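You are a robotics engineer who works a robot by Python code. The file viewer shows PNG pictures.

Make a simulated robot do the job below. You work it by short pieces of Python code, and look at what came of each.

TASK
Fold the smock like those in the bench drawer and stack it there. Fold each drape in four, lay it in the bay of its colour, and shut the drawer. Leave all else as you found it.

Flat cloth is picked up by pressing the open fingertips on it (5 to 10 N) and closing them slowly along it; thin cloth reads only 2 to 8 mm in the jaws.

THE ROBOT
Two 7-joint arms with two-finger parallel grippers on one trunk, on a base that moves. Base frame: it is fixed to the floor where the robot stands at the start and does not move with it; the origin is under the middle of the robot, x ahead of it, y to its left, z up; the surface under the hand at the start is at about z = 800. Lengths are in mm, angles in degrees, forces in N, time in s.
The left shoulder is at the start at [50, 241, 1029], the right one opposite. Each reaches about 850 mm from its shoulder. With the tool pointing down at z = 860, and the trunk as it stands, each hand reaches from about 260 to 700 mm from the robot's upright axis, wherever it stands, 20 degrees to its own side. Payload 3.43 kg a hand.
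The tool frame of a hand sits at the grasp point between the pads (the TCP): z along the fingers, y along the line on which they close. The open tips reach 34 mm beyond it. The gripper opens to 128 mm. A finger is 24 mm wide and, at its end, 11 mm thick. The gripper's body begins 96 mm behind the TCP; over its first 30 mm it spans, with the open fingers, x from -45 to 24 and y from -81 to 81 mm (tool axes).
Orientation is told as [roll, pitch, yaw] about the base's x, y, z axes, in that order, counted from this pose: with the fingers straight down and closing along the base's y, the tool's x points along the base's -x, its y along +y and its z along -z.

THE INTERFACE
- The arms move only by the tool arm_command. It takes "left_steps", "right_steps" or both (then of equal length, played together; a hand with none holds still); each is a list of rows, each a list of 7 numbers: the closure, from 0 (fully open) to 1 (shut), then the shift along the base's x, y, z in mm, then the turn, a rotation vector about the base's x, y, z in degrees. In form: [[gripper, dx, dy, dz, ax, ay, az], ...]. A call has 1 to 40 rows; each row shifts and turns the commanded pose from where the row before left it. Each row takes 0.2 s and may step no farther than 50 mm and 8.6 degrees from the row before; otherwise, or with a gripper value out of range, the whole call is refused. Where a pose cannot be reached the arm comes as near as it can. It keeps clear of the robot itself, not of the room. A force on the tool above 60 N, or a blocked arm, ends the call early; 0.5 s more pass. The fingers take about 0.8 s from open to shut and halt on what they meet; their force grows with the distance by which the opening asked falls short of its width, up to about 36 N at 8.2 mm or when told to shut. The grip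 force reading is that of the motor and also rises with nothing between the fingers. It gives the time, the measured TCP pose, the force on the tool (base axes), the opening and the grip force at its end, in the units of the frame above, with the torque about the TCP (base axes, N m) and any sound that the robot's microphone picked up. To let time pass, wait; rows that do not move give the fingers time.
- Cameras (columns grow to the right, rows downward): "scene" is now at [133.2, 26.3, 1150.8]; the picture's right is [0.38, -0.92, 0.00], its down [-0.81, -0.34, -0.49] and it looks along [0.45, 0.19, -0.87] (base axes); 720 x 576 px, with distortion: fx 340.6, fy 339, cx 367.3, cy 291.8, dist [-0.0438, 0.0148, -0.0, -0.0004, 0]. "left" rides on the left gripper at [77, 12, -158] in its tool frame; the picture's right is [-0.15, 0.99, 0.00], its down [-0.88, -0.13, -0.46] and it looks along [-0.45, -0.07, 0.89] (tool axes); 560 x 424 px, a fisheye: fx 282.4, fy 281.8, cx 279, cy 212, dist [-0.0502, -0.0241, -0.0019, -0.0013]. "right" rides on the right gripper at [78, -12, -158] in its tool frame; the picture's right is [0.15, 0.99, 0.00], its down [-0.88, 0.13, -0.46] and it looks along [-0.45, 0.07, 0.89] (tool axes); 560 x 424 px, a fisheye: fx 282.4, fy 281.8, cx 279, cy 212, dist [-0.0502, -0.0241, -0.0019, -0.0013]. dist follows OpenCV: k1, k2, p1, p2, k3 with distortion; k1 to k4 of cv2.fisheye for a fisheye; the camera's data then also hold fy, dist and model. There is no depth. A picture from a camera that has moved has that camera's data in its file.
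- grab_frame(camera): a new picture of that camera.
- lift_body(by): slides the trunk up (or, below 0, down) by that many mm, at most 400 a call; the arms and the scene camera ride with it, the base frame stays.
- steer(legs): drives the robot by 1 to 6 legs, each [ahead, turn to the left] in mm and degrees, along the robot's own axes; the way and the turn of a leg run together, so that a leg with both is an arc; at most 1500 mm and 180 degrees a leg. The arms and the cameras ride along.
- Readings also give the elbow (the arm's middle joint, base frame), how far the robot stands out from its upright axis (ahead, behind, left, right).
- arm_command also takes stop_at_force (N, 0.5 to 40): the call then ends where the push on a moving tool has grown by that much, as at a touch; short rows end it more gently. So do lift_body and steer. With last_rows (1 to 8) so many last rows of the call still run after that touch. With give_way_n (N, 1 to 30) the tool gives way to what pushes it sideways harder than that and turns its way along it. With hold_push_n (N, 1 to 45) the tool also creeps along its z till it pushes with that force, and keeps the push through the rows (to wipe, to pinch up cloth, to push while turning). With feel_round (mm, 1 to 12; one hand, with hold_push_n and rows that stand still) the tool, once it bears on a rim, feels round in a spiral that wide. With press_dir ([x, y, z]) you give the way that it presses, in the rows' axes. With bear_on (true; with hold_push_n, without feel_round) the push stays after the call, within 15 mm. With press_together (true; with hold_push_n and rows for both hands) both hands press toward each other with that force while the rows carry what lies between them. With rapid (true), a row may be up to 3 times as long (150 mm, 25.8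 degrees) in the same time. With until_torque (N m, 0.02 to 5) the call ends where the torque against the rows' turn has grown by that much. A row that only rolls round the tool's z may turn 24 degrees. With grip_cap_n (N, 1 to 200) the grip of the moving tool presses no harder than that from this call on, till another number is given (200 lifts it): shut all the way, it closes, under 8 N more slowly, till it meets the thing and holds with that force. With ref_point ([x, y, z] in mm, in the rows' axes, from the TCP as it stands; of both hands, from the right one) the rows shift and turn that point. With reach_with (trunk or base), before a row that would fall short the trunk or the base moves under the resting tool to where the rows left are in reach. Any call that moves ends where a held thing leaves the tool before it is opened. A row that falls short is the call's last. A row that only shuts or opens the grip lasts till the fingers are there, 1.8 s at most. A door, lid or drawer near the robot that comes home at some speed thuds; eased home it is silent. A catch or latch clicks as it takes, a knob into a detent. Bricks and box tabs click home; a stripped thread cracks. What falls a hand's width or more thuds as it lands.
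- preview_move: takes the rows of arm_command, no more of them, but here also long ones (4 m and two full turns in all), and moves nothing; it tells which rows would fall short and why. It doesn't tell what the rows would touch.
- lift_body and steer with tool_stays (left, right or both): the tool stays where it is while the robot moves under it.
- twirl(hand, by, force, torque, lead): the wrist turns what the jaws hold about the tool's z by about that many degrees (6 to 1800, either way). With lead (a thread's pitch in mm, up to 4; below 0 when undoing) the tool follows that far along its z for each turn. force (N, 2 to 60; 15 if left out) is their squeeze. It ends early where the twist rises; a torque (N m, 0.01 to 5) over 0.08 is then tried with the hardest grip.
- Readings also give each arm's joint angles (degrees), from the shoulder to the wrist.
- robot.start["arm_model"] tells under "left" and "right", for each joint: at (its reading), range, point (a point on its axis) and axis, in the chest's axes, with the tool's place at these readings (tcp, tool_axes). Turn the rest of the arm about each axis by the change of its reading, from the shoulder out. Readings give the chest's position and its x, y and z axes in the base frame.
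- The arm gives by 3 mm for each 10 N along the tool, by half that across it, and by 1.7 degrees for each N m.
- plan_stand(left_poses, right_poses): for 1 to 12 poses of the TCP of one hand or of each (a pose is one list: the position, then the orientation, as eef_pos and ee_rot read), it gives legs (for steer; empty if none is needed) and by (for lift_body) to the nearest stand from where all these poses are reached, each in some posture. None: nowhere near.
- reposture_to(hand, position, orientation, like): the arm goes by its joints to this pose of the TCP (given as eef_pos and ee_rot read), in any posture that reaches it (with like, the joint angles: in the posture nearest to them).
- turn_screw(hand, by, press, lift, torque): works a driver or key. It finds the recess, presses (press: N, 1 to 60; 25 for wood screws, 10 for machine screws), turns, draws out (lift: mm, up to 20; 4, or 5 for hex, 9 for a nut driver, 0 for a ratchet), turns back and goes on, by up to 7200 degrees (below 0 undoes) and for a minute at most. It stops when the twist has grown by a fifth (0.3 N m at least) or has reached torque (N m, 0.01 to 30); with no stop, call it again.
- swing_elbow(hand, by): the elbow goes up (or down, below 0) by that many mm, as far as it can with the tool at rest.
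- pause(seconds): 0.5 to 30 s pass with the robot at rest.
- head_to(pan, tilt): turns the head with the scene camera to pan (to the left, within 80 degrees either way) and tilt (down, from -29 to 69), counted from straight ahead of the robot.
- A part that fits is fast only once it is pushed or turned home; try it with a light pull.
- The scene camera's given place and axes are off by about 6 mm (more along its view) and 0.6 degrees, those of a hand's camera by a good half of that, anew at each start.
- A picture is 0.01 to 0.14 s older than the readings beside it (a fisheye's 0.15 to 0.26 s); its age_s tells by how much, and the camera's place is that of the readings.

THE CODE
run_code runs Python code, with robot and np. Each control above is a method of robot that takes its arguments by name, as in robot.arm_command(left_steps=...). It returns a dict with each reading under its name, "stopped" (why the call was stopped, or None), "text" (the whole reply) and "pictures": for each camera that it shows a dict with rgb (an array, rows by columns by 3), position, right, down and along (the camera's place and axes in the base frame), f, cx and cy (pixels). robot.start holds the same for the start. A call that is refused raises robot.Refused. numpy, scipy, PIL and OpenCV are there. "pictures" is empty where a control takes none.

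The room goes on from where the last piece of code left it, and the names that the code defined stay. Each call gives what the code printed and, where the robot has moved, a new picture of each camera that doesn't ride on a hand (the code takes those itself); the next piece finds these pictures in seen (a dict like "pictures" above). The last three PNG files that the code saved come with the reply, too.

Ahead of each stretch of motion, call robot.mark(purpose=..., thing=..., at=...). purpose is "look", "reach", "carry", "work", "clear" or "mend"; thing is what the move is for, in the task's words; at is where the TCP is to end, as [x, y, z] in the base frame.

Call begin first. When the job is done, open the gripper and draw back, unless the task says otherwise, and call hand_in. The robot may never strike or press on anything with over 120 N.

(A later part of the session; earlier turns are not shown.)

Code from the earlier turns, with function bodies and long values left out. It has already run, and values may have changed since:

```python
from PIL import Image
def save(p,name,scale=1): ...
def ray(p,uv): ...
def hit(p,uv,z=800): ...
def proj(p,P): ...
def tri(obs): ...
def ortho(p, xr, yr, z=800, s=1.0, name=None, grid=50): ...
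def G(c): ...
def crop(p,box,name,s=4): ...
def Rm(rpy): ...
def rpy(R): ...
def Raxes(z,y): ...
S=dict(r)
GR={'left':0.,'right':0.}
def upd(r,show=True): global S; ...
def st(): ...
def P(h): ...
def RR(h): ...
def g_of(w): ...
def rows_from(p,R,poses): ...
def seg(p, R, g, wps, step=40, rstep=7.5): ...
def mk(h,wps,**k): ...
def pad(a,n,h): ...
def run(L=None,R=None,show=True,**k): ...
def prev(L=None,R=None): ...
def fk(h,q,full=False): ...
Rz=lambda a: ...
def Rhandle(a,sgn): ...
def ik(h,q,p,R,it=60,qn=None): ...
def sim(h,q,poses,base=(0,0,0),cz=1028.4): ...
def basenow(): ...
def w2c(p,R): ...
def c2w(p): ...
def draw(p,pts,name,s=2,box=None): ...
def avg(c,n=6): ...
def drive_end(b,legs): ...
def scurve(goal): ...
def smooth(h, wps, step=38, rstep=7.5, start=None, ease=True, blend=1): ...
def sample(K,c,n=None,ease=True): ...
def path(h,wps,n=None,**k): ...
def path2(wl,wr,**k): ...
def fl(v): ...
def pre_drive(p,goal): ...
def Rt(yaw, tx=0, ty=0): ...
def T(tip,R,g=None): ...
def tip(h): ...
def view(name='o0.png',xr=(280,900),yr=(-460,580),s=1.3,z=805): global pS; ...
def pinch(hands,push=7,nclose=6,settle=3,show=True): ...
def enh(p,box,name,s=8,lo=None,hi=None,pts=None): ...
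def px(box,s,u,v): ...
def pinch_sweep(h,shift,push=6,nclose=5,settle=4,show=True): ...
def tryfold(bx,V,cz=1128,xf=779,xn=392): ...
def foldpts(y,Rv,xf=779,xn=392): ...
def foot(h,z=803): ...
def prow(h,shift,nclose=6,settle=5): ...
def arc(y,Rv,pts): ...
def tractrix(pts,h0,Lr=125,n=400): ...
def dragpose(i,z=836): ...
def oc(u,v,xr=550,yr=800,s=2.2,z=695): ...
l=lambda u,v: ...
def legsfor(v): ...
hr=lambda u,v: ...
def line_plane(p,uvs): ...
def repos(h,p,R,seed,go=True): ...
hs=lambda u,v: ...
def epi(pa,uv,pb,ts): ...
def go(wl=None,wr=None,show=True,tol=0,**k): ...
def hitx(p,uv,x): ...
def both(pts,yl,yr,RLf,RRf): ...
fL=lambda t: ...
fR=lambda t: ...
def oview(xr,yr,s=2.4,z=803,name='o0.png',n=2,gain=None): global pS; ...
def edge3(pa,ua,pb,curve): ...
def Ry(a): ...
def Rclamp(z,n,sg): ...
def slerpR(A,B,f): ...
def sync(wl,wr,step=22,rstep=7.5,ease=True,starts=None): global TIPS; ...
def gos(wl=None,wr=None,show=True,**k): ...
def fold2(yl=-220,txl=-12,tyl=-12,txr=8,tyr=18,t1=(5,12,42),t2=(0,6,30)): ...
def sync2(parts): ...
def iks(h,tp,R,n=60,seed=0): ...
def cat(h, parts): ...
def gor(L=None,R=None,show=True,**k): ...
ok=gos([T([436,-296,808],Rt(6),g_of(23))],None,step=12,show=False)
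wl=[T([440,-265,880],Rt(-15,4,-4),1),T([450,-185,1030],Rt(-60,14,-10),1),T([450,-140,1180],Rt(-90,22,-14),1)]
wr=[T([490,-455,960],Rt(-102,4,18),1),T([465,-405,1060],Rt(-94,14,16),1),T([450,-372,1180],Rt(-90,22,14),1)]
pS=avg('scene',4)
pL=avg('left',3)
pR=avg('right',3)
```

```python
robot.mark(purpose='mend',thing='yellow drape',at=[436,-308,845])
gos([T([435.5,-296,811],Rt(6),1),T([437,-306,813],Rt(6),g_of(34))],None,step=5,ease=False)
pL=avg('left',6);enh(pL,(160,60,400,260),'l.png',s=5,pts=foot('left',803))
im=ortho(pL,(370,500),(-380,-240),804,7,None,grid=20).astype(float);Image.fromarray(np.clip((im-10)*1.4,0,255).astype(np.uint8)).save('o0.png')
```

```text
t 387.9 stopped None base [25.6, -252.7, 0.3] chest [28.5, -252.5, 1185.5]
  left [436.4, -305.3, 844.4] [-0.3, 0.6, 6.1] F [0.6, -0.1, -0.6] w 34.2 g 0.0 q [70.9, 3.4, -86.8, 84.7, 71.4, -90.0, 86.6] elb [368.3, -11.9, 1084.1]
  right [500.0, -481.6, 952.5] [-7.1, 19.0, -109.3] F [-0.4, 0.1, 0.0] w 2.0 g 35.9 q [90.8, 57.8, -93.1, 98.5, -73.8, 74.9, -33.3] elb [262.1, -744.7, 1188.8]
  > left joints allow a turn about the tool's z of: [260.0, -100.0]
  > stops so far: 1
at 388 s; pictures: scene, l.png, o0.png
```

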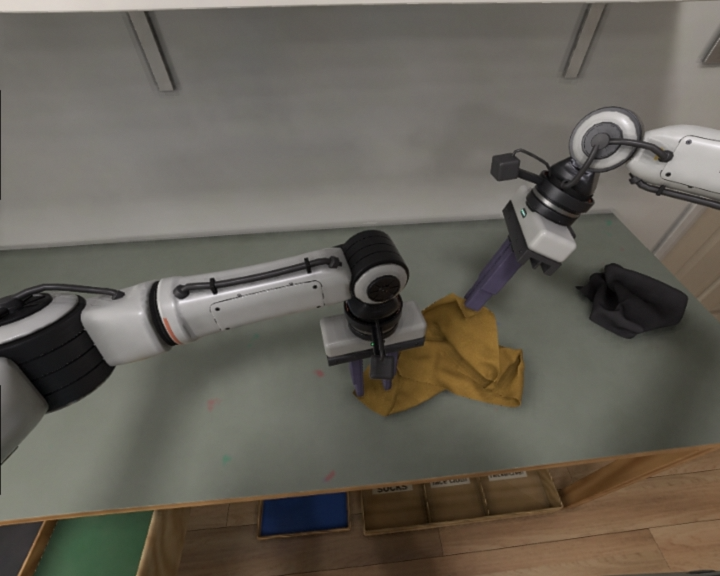

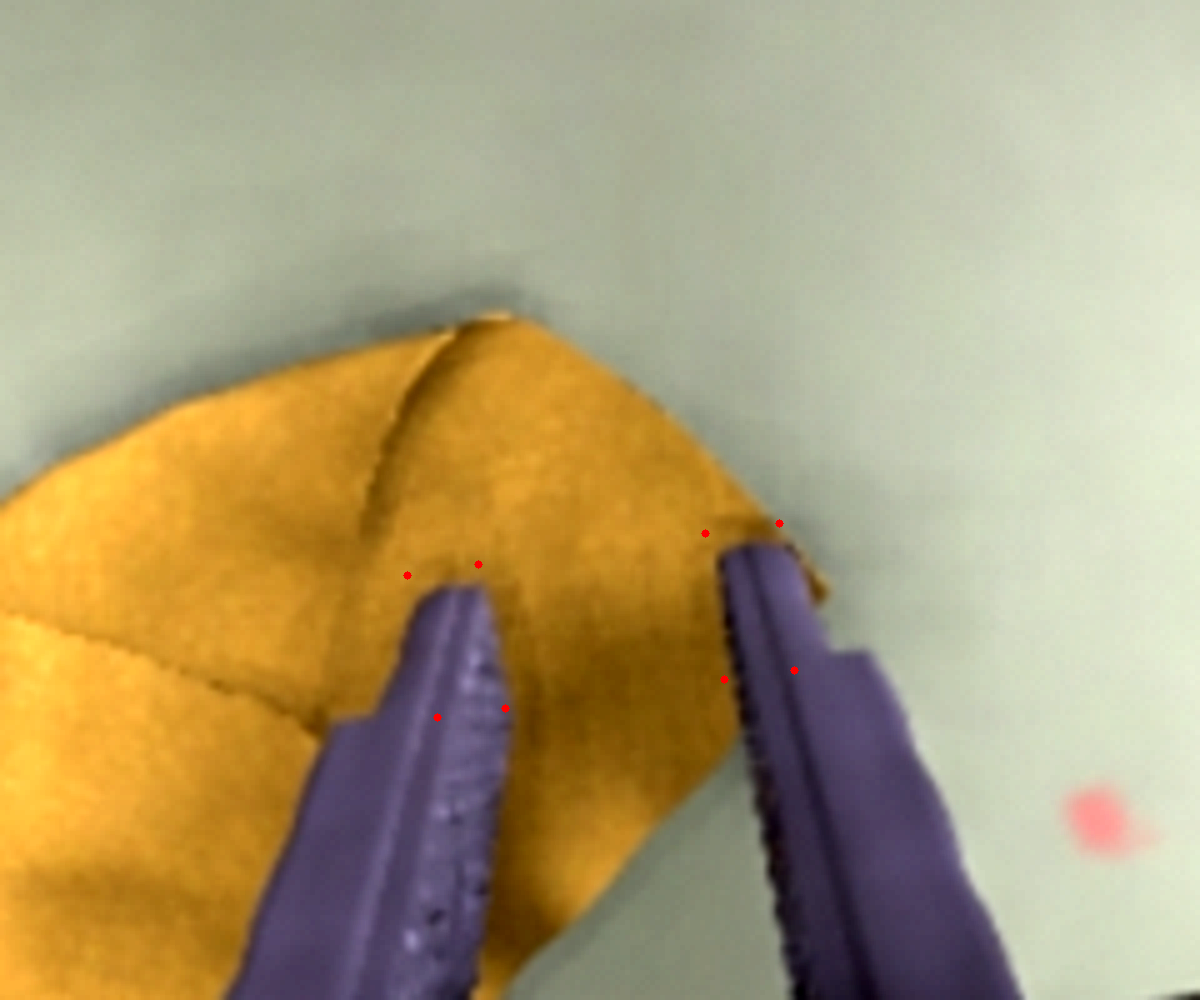

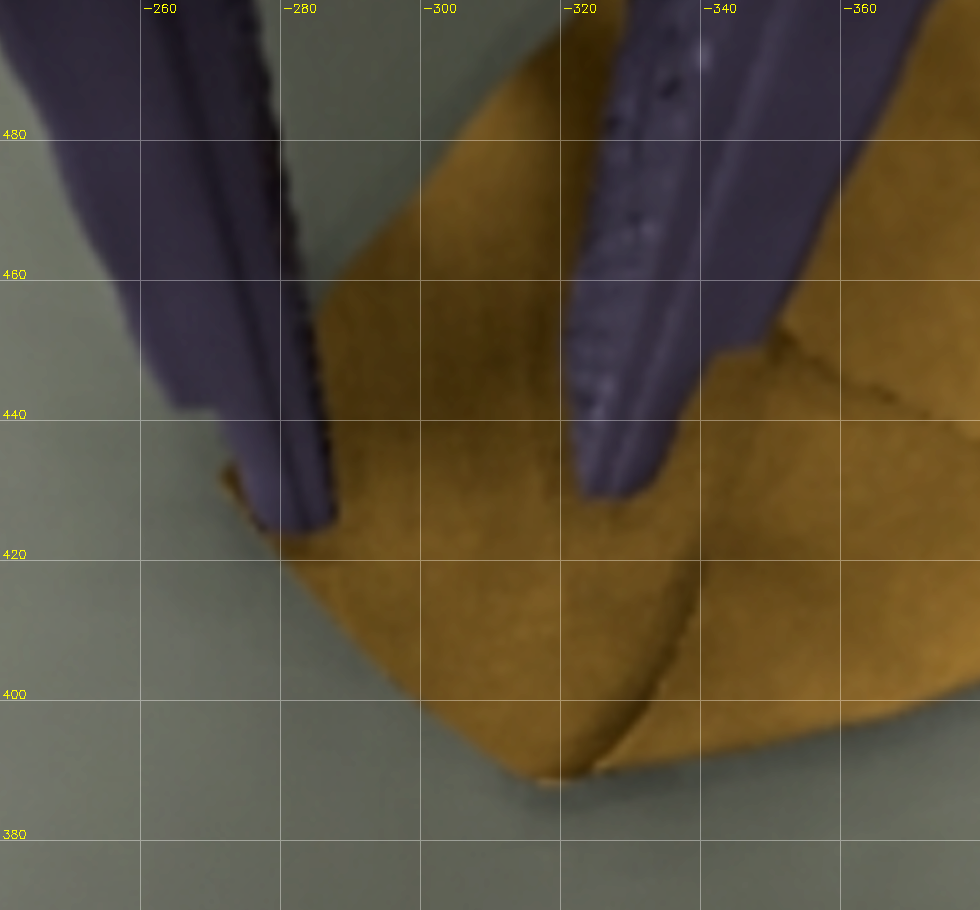

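```python
pinch('left',push=9,nclose=8,settle=7)
print(tip('left'),S['left_torque'])
pL=avg('left',3);enh(pL,(160,60,400,260),'l.png',s=4)
if S['left_width']>1 and not S['stopped']:
    robot.mark(purpose='work',thing='yellow drape',at=fl(wr[-1][0]))
    gos(wl,wr,step=34)
    pS=avg('scene',4);Image.fromarray(pS['rgb']).resize((1440,1152),Image.BICUBIC).save('s.png')
    pL=avg('left',3);enh(pL,(0,0,560,424),'l.png',s=2)
    pR=avg('right',3);enh(pR,(0,0,560,424),'r.png',s=2)
```

```text
t 393.5 stopped None base [25.6, -252.7, 0.3] chest [28.0, -252.3, 1185.5]
  left [438.1, -305.9, 835.4] [0.0, 0.2, 6.3] F [0.7, 2.5, 9.1] w 0.1 g 28.2 q [70.0, 2.9, -87.3, 83.8, 70.3, -89.5, 86.6] elb [368.3, -11.7, 1078.6]
  right [499.7, -481.5, 952.7] [-7.2, 18.9, -109.2] F [0.3, -0.1, 0.2] w 2.0 g 35.6 q [90.8, 57.8, -93.1, 98.5, -73.8, 74.9, -33.3] elb [261.8, -744.4, 1187.2]
  > left joints allow a turn about the tool's z of: [260.0, -90.0]
  > stops so far: 1
[ 437.98203458 -305.9130235   801.40020714] [0.09, -0.04, -0.01]
at 394 s; pictures: scene, l.png
```

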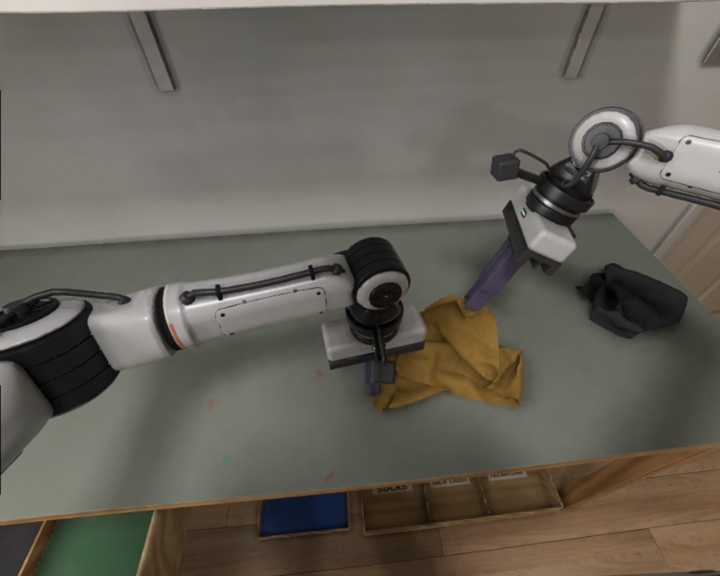

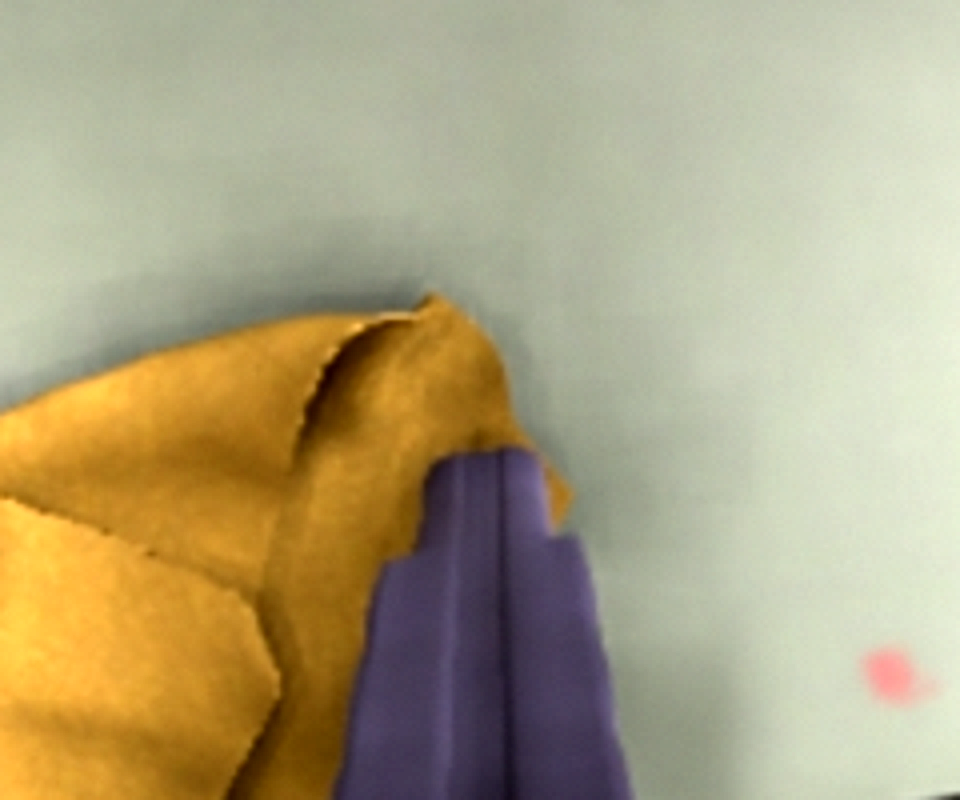

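```python
Rl=Rt(6,0,0.6)
gos([T([438,-305,811],Rl,1),T([438,-312,812],Rl,g_of(32))],None,step=5,ease=False)
pL=avg('left',6);enh(pL,(160,60,400,260),'l.png',s=5,pts=foot('left',803))
```

```text
t 394.8 stopped None base [25.6, -252.7, 0.3] chest [28.5, -252.4, 1185.5]
  left [436.3, -312.4, 842.4] [0.5, 0.0, 5.8] F [-0.3, -0.3, 0.1] w 32.1 g 0.0 q [70.7, 1.5, -87.0, 83.0, 70.6, -90.5, 86.5] elb [371.2, -21.5, 1087.9]
  right [500.0, -481.5, 952.6] [-7.2, 19.0, -109.5] F [-0.2, 0.4, -0.5] w 2.0 g 36.0 q [90.8, 57.8, -93.1, 98.5, -73.8, 74.9, -33.3] elb [261.8, -746.6, 1187.1]
  > left joints allow a turn about the tool's z of: [260.0, -90.0]
  > stops so far: 1
at 395 s; pictures: scene, l.png
```

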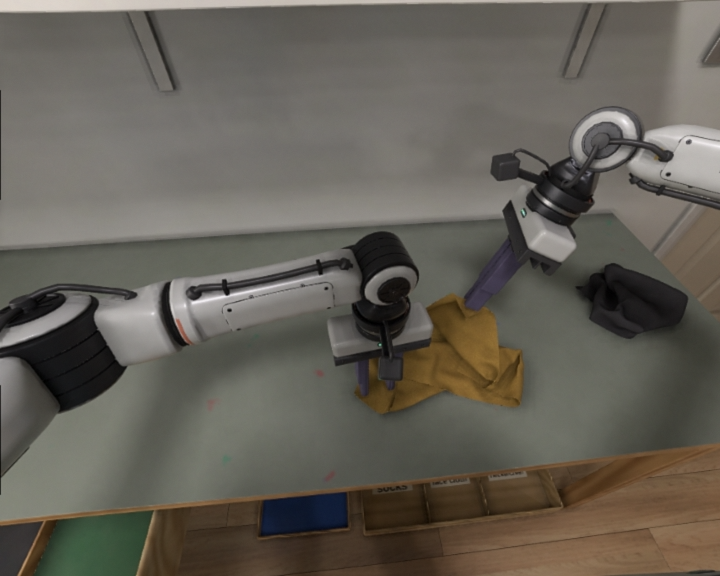

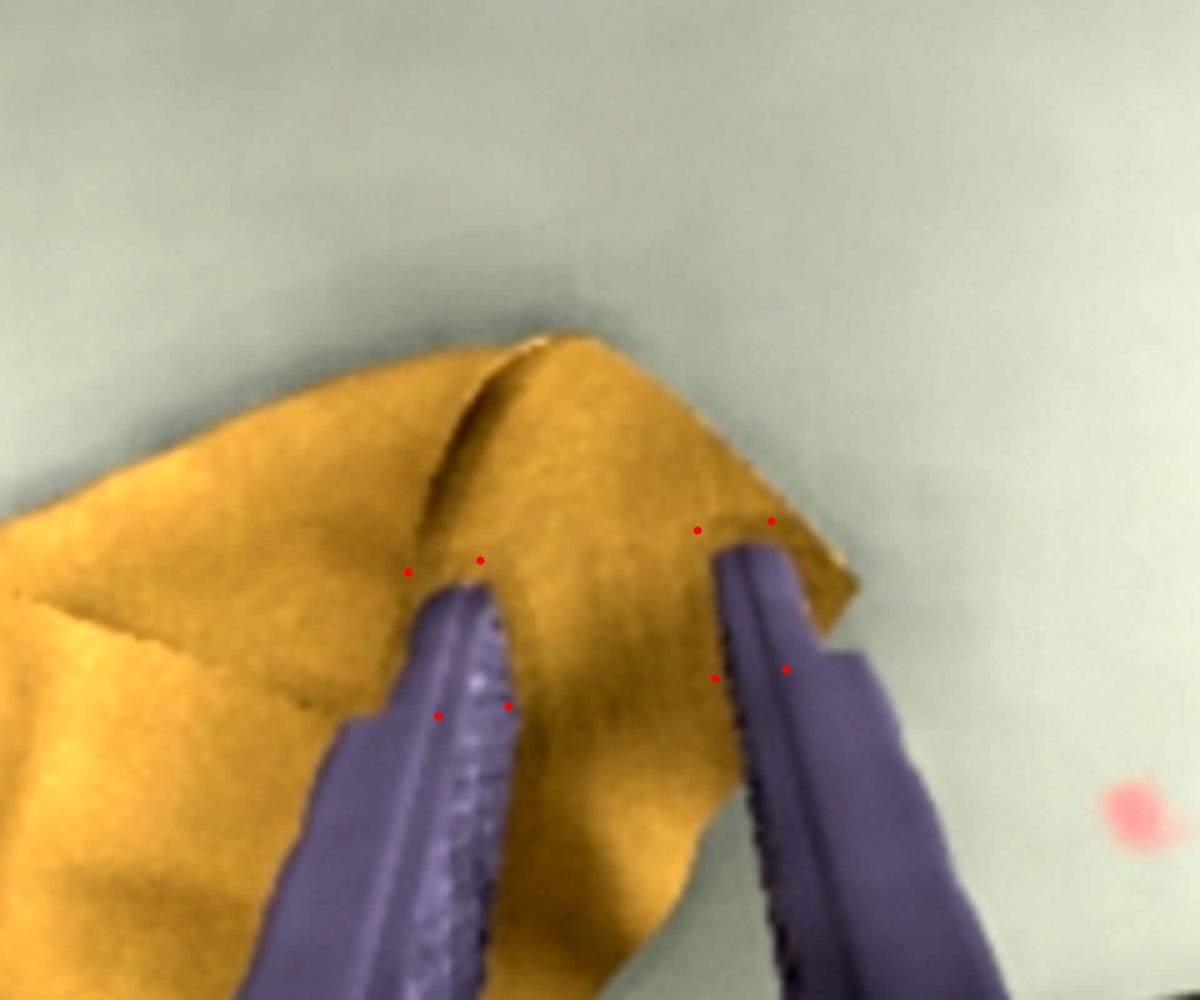

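```python
t0=np.array(S['left_torque']);print('free',t0,S['left_ft_force'])
g=GR['left']
r=run(L=[[g,0,3,-1.5,0,0,0],[g,0,3,-1.5,0,0,0]]+[[g,0,0,0,0,0,0]]*5,hold_push_n=8)
def cop(h):
    F=np.array(S[h+'_ft_force']);t=np.array(S[h+'_torque'])*1000;R=RR(h)
    Ft=R.T@F;tt=R.T@t   # tool axes; contact at z=+34
    return (tt[0]+34*Ft[1])/Ft[2],(34*Ft[0]-tt[1])/Ft[2],Ft.round(1)
print(S['left_torque'],'centre of pressure along tool y, x:',cop('left'),tip('left'))
```

```text
free [0.03 0.   0.  ] [-0.3, -0.3, 0.1]
t 396.6 stopped None base [25.6, -252.7, 0.3] chest [28.0, -252.6, 1185.5]
  left [436.3, -308.2, 834.7] [0.1, -0.1, 5.7] F [0.0, -1.8, 8.4] w 31.7 g 0.0 q [69.9, 2.4, -87.3, 83.5, 69.9, -89.7, 86.2] elb [367.9, -18.7, 1081.3]
  right [499.7, -481.7, 952.6] [-7.2, 19.0, -109.5] F [-0.1, -0.3, -0.6] w 2.0 g 36.2 q [90.8, 57.8, -93.1, 98.5, -73.8, 74.9, -33.3] elb [264.6, -745.1, 1185.2]
  > left joints allow a turn about the tool's z of: [260.0, -90.0]
  > stops so far: 1
[-0.03, 0.04, 0.02] centre of pressure along tool y, x: (np.float64(4.112007294786078), np.float64(4.431157207733727), array([ 0.2, -1.8, -8.4])) [ 436.35315392 -308.1350585   800.70010357]
at 397 s; pictures: scene
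```

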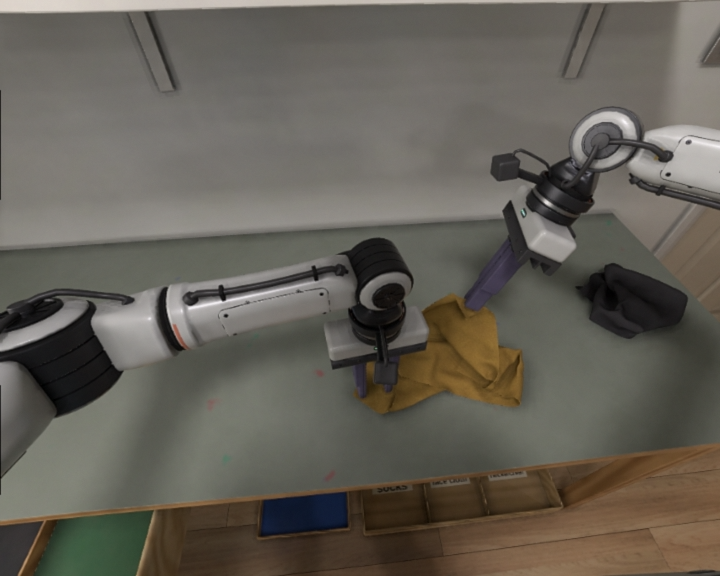

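```python
pL=avg('left',8);enh(pL,(220,110,360,260),'l.png',s=7)
pS=avg('scene',8);enh(pS,(335,365,415,430),'s.png',s=12,hi=140)
pR=avg('right',8);enh(pR,(170,30,310,130),'r.png',s=8)
```

```text
at 397 s; pictures: l.png, s.png, r.png
```

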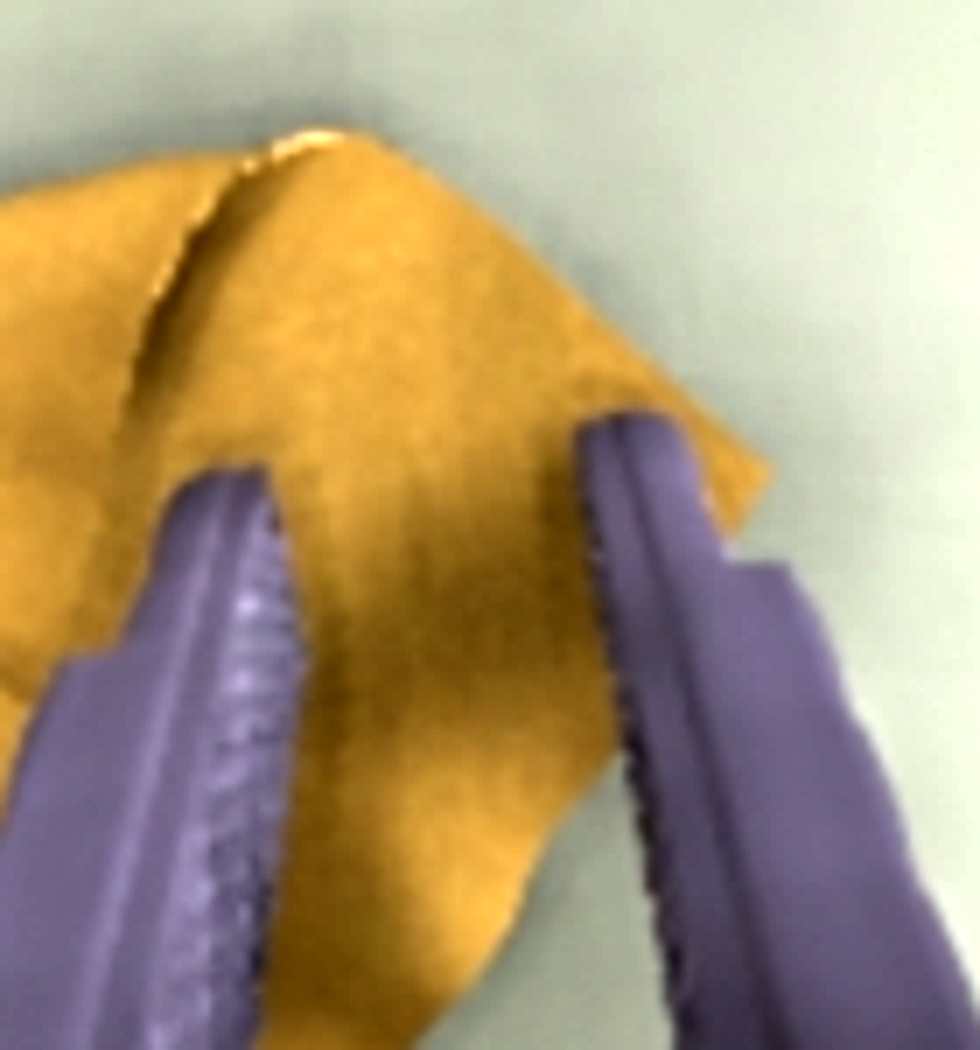

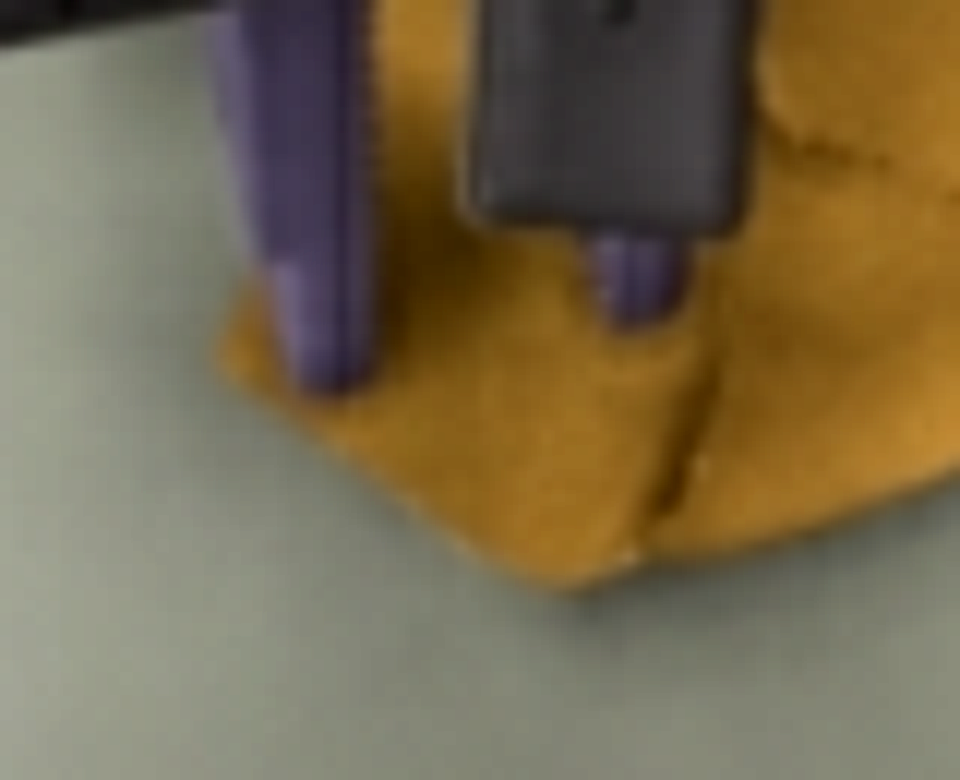

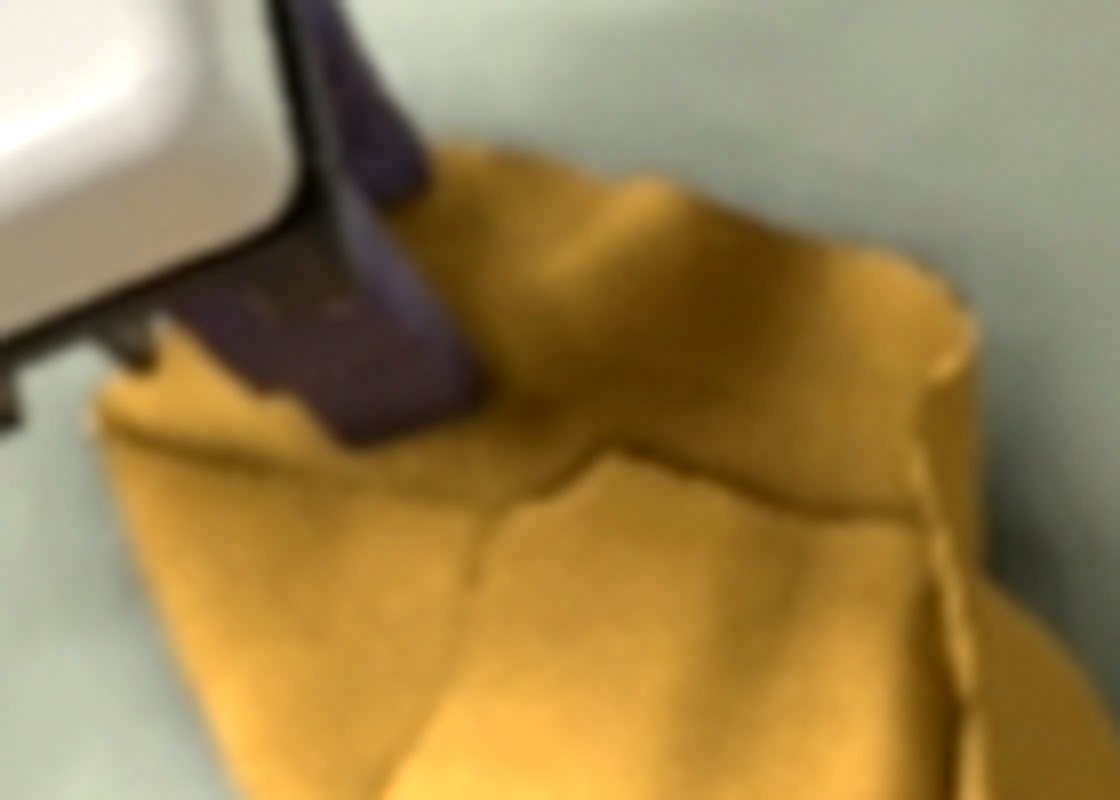

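```python
pinch('left',push=7,nclose=9,settle=1)
print(tip('left'),S['left_torque'])
pL=avg('left',3);enh(pL,(160,60,400,260),'l.png',s=4)
def hang():
    global pS,pL,pR
    gos(wl,wr,step=34)
    pS=avg('scene',4);Image.fromarray(pS['rgb']).resize((1440,1152),Image.BICUBIC).save('s.png')
    pL=avg('left',3);enh(pL,(0,0,560,424),'l.png',s=2)
    pR=avg('right',3);enh(pR,(0,0,560,424),'r.png',s=2)
if S['left_width']>1 and not S['stopped']:
    robot.mark(purpose='work',thing='yellow drape',at=fl(wr[-1][0]));hang()
```

```text
t 401.6 stopped None base [25.6, -252.7, 0.3] chest [28.1, -252.5, 1185.5]
  left [437.4, -306.2, 835.1] [0.2, 0.0, 5.7] F [0.6, -0.3, 6.9] w 1.8 g 35.5 q [69.8, 2.7, -87.1, 83.7, 69.8, -89.9, 86.0] elb [368.0, -14.5, 1077.5]
  right [499.7, -481.6, 952.6] [-7.2, 19.0, -109.5] F [0.5, 0.2, -0.5] w 2.0 g 36.1 q [90.8, 57.8, -93.1, 98.5, -73.8, 74.9, -33.3] elb [264.6, -745.1, 1185.2]
  > left joints allow a turn about the tool's z of: [260.0, -90.0]
  > stops so far: 1
[ 437.38821252 -306.08190467  801.10020714] [0.05, 0.04, 0.01]
t 405.4 stopped None base [25.6, -252.7, 0.3] chest [28.2, -253.3, 1187.4]
  left [435.8, -133.4, 1209.8] [22.8, -13.4, -92.5] F [0.2, 0.2, 0.3] w 1.8 g 36.2 q [106.6, 40.4, -60.7, 114.3, 100.1, -101.9, -12.0] elb [308.6, 178.0, 1266.5]
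  right [435.9, -381.8, 1209.8] [22.5, 13.5, -87.2] F [-0.2, -0.4, -0.1] w 2.0 g 36.2 q [120.5, 46.4, -77.3, 114.8, -72.4, 91.6, -15.8] elb [275.9, -702.4, 1305.4]
  > left joints allow a turn about the tool's z of: [160.0, -190.0]
  > right joints allow a turn about the tool's z of: [190.0, -160.0]
  > stops so far: 1
at 407 s; pictures: scene, s.png, l.png, r.png
```

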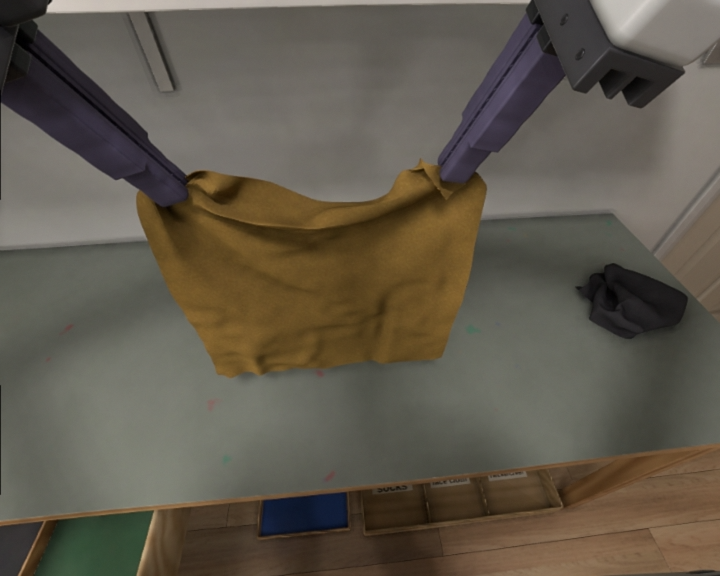

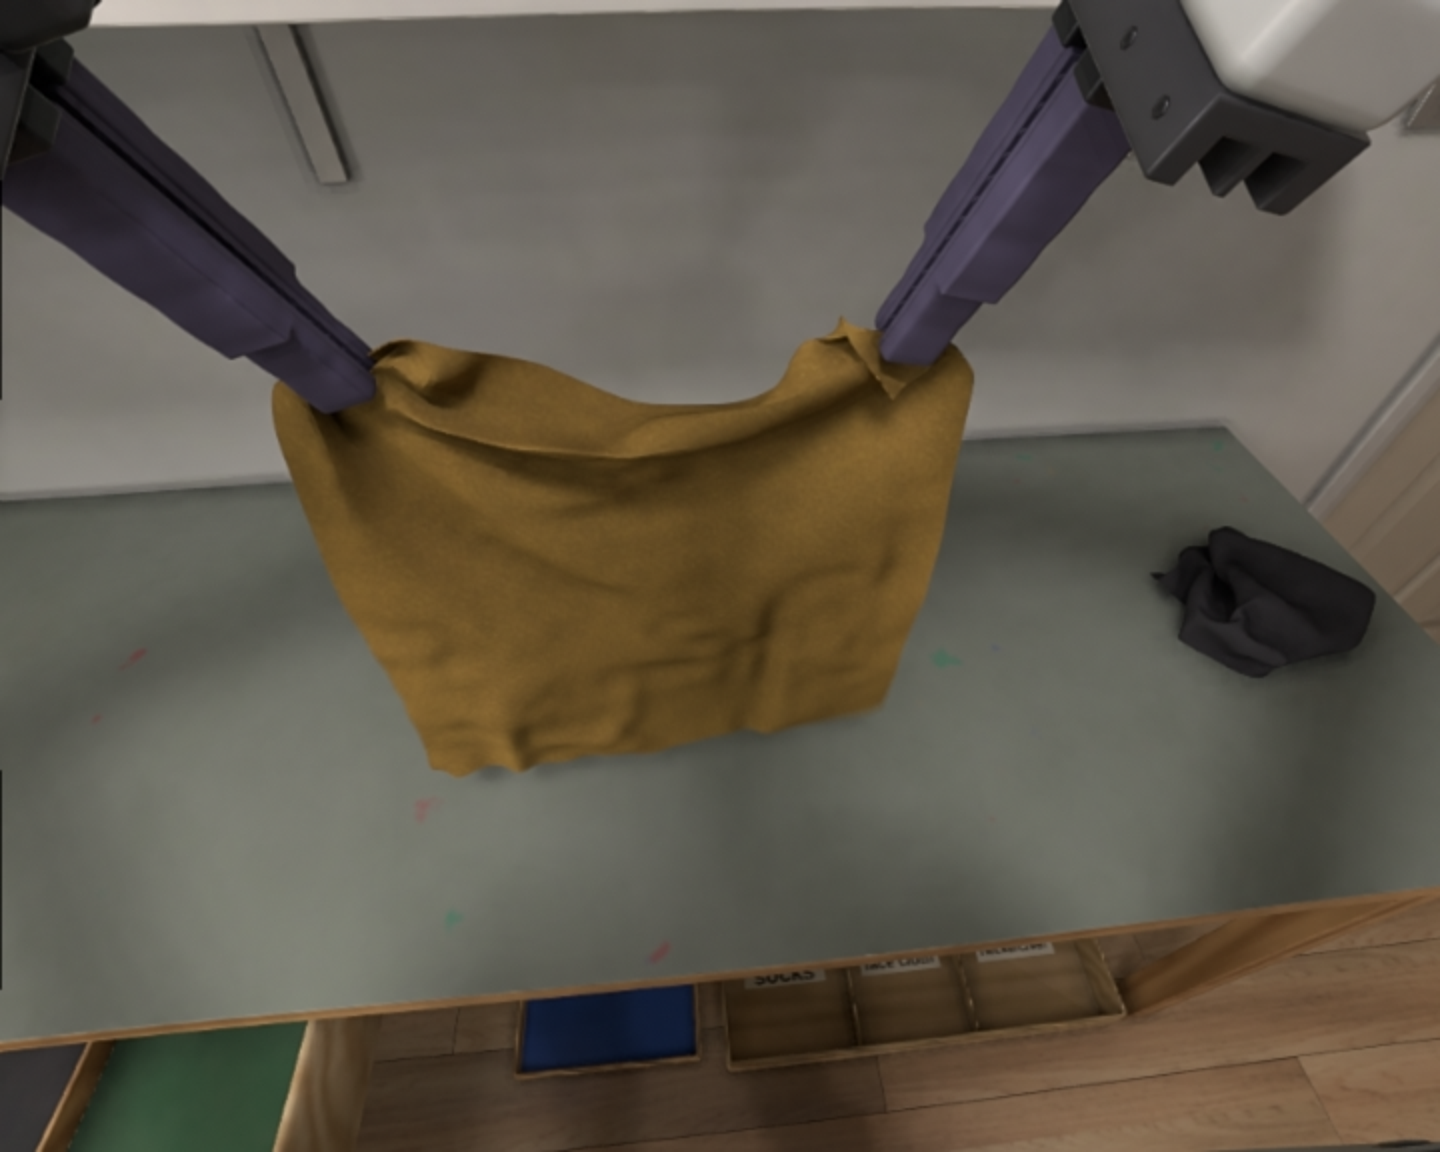

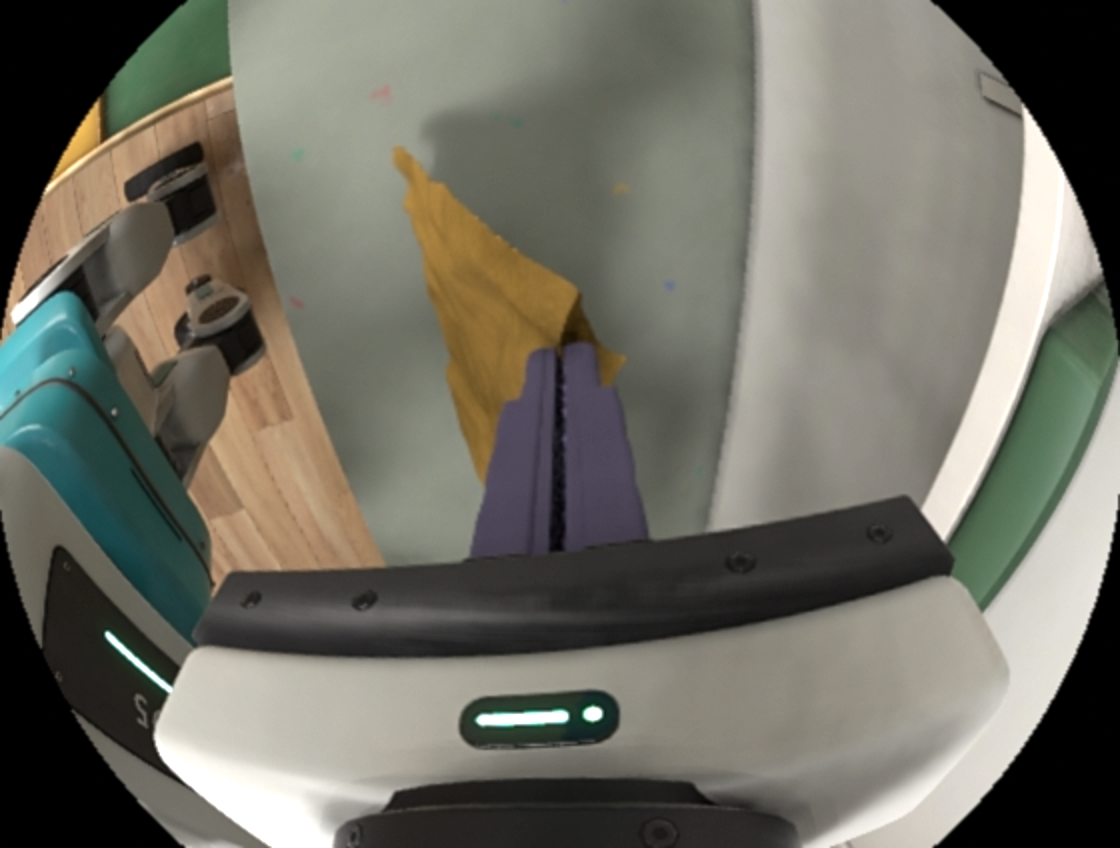

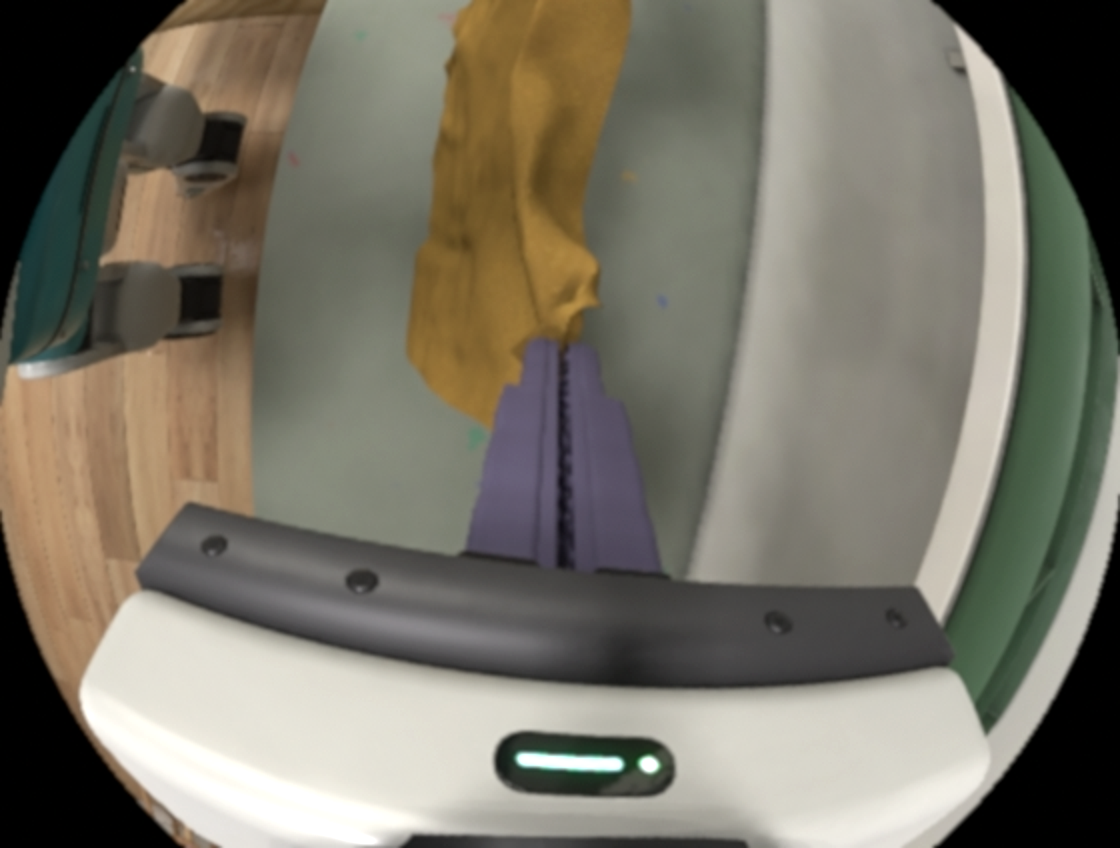

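```python
tl,tr=tip('left'),tip('right');print(tl,tr)
bl=tri([(pS,(430/2,767/2)),(pL,(398/2,148/2))]);br=tri([(pS,(883/2,708/2)),(pR,(408/2,358/2))]);print(bl,br,np.linalg.norm(bl[0]-br[0]))
for u in [(273,390),(973,375),(330,575),(925,590),(660,458),(680,404),(893,398),(842,318),(410,340)]:
    print(u,np.round(hitx(pS,(u[0]/2,u[1]/2),452)))
```

```text
[ 448.64614921 -141.23155005 1179.30994795] [ 448.5374895  -373.84019525 1179.25600931]
(array([437.8, -87.1, 887.5]), [11.1, 11.1]) (array([ 442.9, -414.3,  870.8]), [1.2, 1.2]) 327.66559172424564
(273, 390) [[ 452. -105. 1173.]]
(973, 375) [[ 452. -415. 1154.]]
(330, 575) [[ 452.  -82. 1061.]]
(925, 590) [[ 452. -425.  997.]]
(660, 458) [[ 452. -264. 1120.]]
(680, 404) [[ 452. -275. 1150.]]
(893, 398) [[ 452. -378. 1144.]]
(842, 318) [[ 452. -347. 1187.]]
(410, 340) [[ 452. -168. 1190.]]
at 407 s; pictures: none, as the robot has not moved
```

```python
def ufold(yl,yr,pts,ty=12):
    return [T([x,yl,z],Rt(-90,tx,-ty),1) for x,z,tx in pts],[T([x,yr,z],Rt(-90,tx,ty),1) for x,z,tx in pts]
pts=[(375,1145,20),(340,1108,18),(356,1070,18),(450,980,22),(565,888,22)]
wl,wr=ufold(-130,-384,pts)
robot.mark(purpose='work',thing='yellow drape',at=[374,-391,845])
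gos(wl,wr,step=27)
oview((280,640),(-480,-30),s=2.6,z=804,n=3,gain=1.5)
```

```text
t 411.2 stopped None base [25.6, -252.7, 0.3] chest [28.2, -253.3, 1187.0]
  left [552.7, -122.9, 916.5] [22.1, -12.1, -92.6] F [-0.9, -0.5, -0.2] w 1.8 g 36.2 q [74.9, 42.4, -81.4, 106.2, 64.9, -70.5, -25.6] elb [307.7, 184.4, 1125.7]
  right [555.6, -389.3, 920.5] [22.3, 11.5, -87.7] F [0.3, 0.4, 0.2] w 2.0 g 35.9 q [90.0, 43.6, -99.7, 106.6, -109.0, 60.8, -21.0] elb [315.3, -691.2, 1184.3]
  > left joints allow a turn about the tool's z of: [150.0, -260.0]
  > right joints allow a turn about the tool's z of: [200.0, -150.0]
  > stops so far: 1
at 411 s; pictures: scene, o0.png
```

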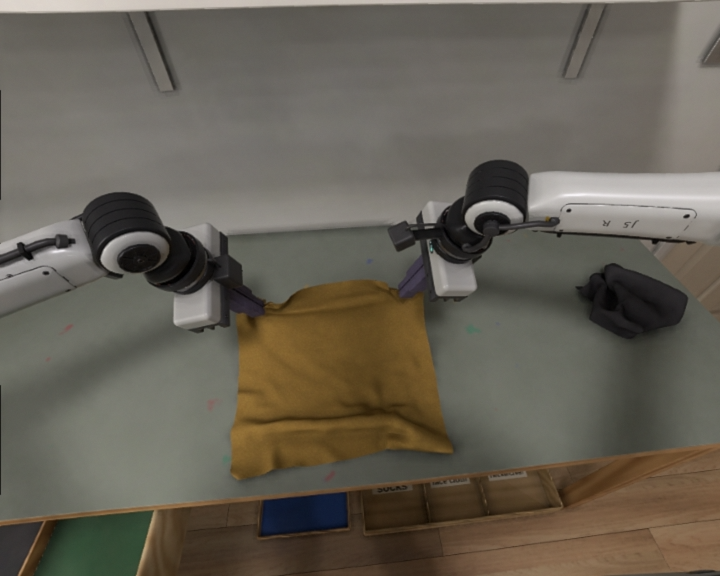

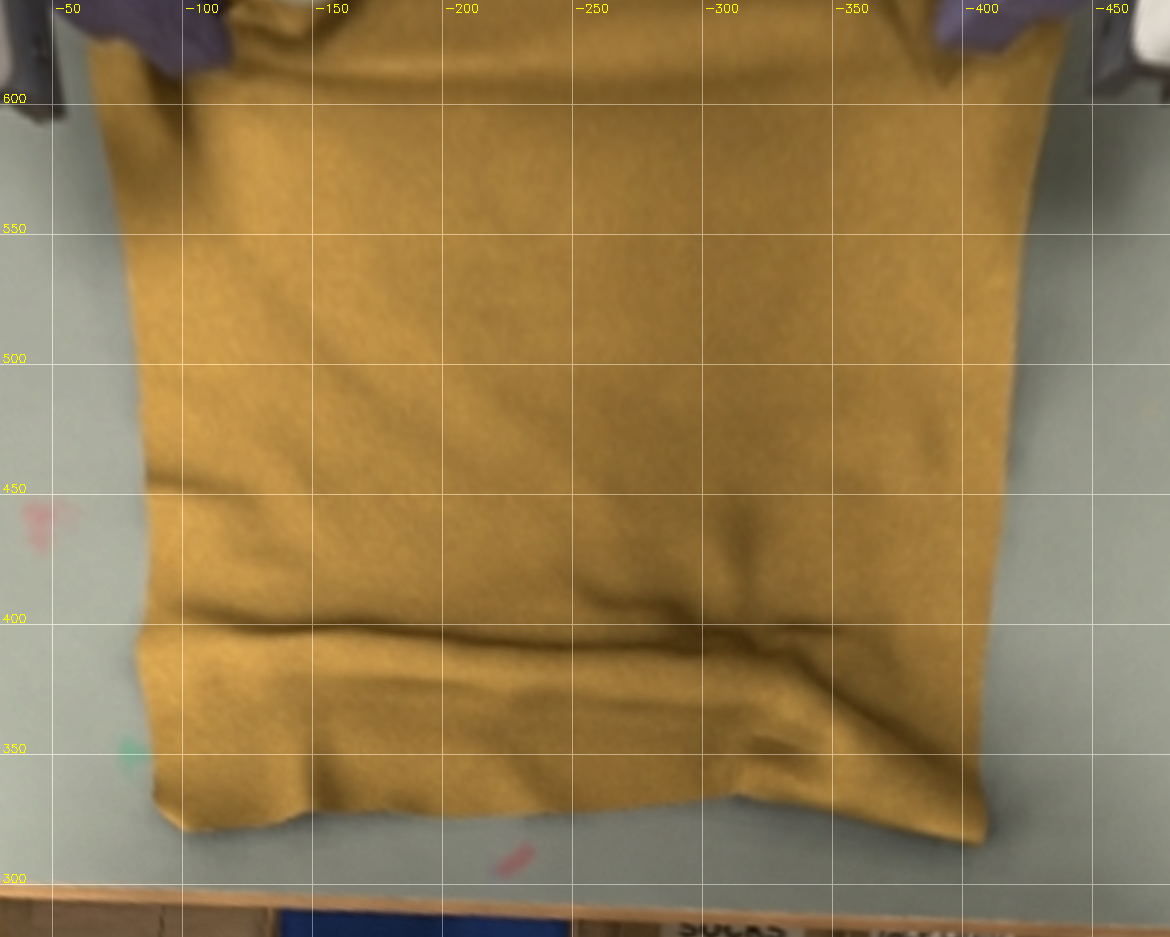

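```python
def ufold2(pl,pr,yl,yr,ty=12):
    return [T([x,yl,z],Rt(-90,tx,-ty),1) for x,z,tx in pl],[T([x,yr,z],Rt(-90,tx,ty),1) for x,z,tx in pr]
pl=[(610,858,24),(628,848,24),(590,880,22),(520,900,20),(440,880,18),(395,852,18)]
pr=[(615,858,24),(636,848,24),(595,882,22),(520,904,20),(436,882,18),(388,852,18)]
wl,wr=ufold2(pl,pr,-128,-385)
gos(wl,wr,step=22)
oview((280,640),(-480,-30),s=2.6,z=804,n=3,gain=1.5)
pL=avg('left',3);enh(pL,(100,0,500,300),'l.png',s=3)
pR=avg('right',3);enh(pR,(100,0,500,300),'r.png',s=3)
```

```text
t 415.9 stopped None base [25.6, -252.7, 0.3] chest [28.1, -252.3, 1184.9]
  left [386.0, -120.0, 884.4] [18.4, -11.6, -91.8] F [0.0, -0.7, -0.3] w 1.8 g 36.1 q [67.2, 52.6, -86.0, 137.7, 53.2, -77.2, -3.9] elb [265.9, 221.4, 1108.1]
  right [375.6, -391.2, 883.9] [18.2, 12.0, -87.7] F [0.8, 0.9, 0.0] w 2.0 g 36.0 q [85.2, 54.6, -106.4, 140.3, -126.5, 67.2, 3.3] elb [273.9, -732.3, 1163.1]
  > left joints allow a turn about the tool's z of: [200.0, -220.0]
  > right joints allow a turn about the tool's z of: [180.0, -200.0]
  > stops so far: 1
at 416 s; pictures: scene, o0.png, l.png, r.png
```

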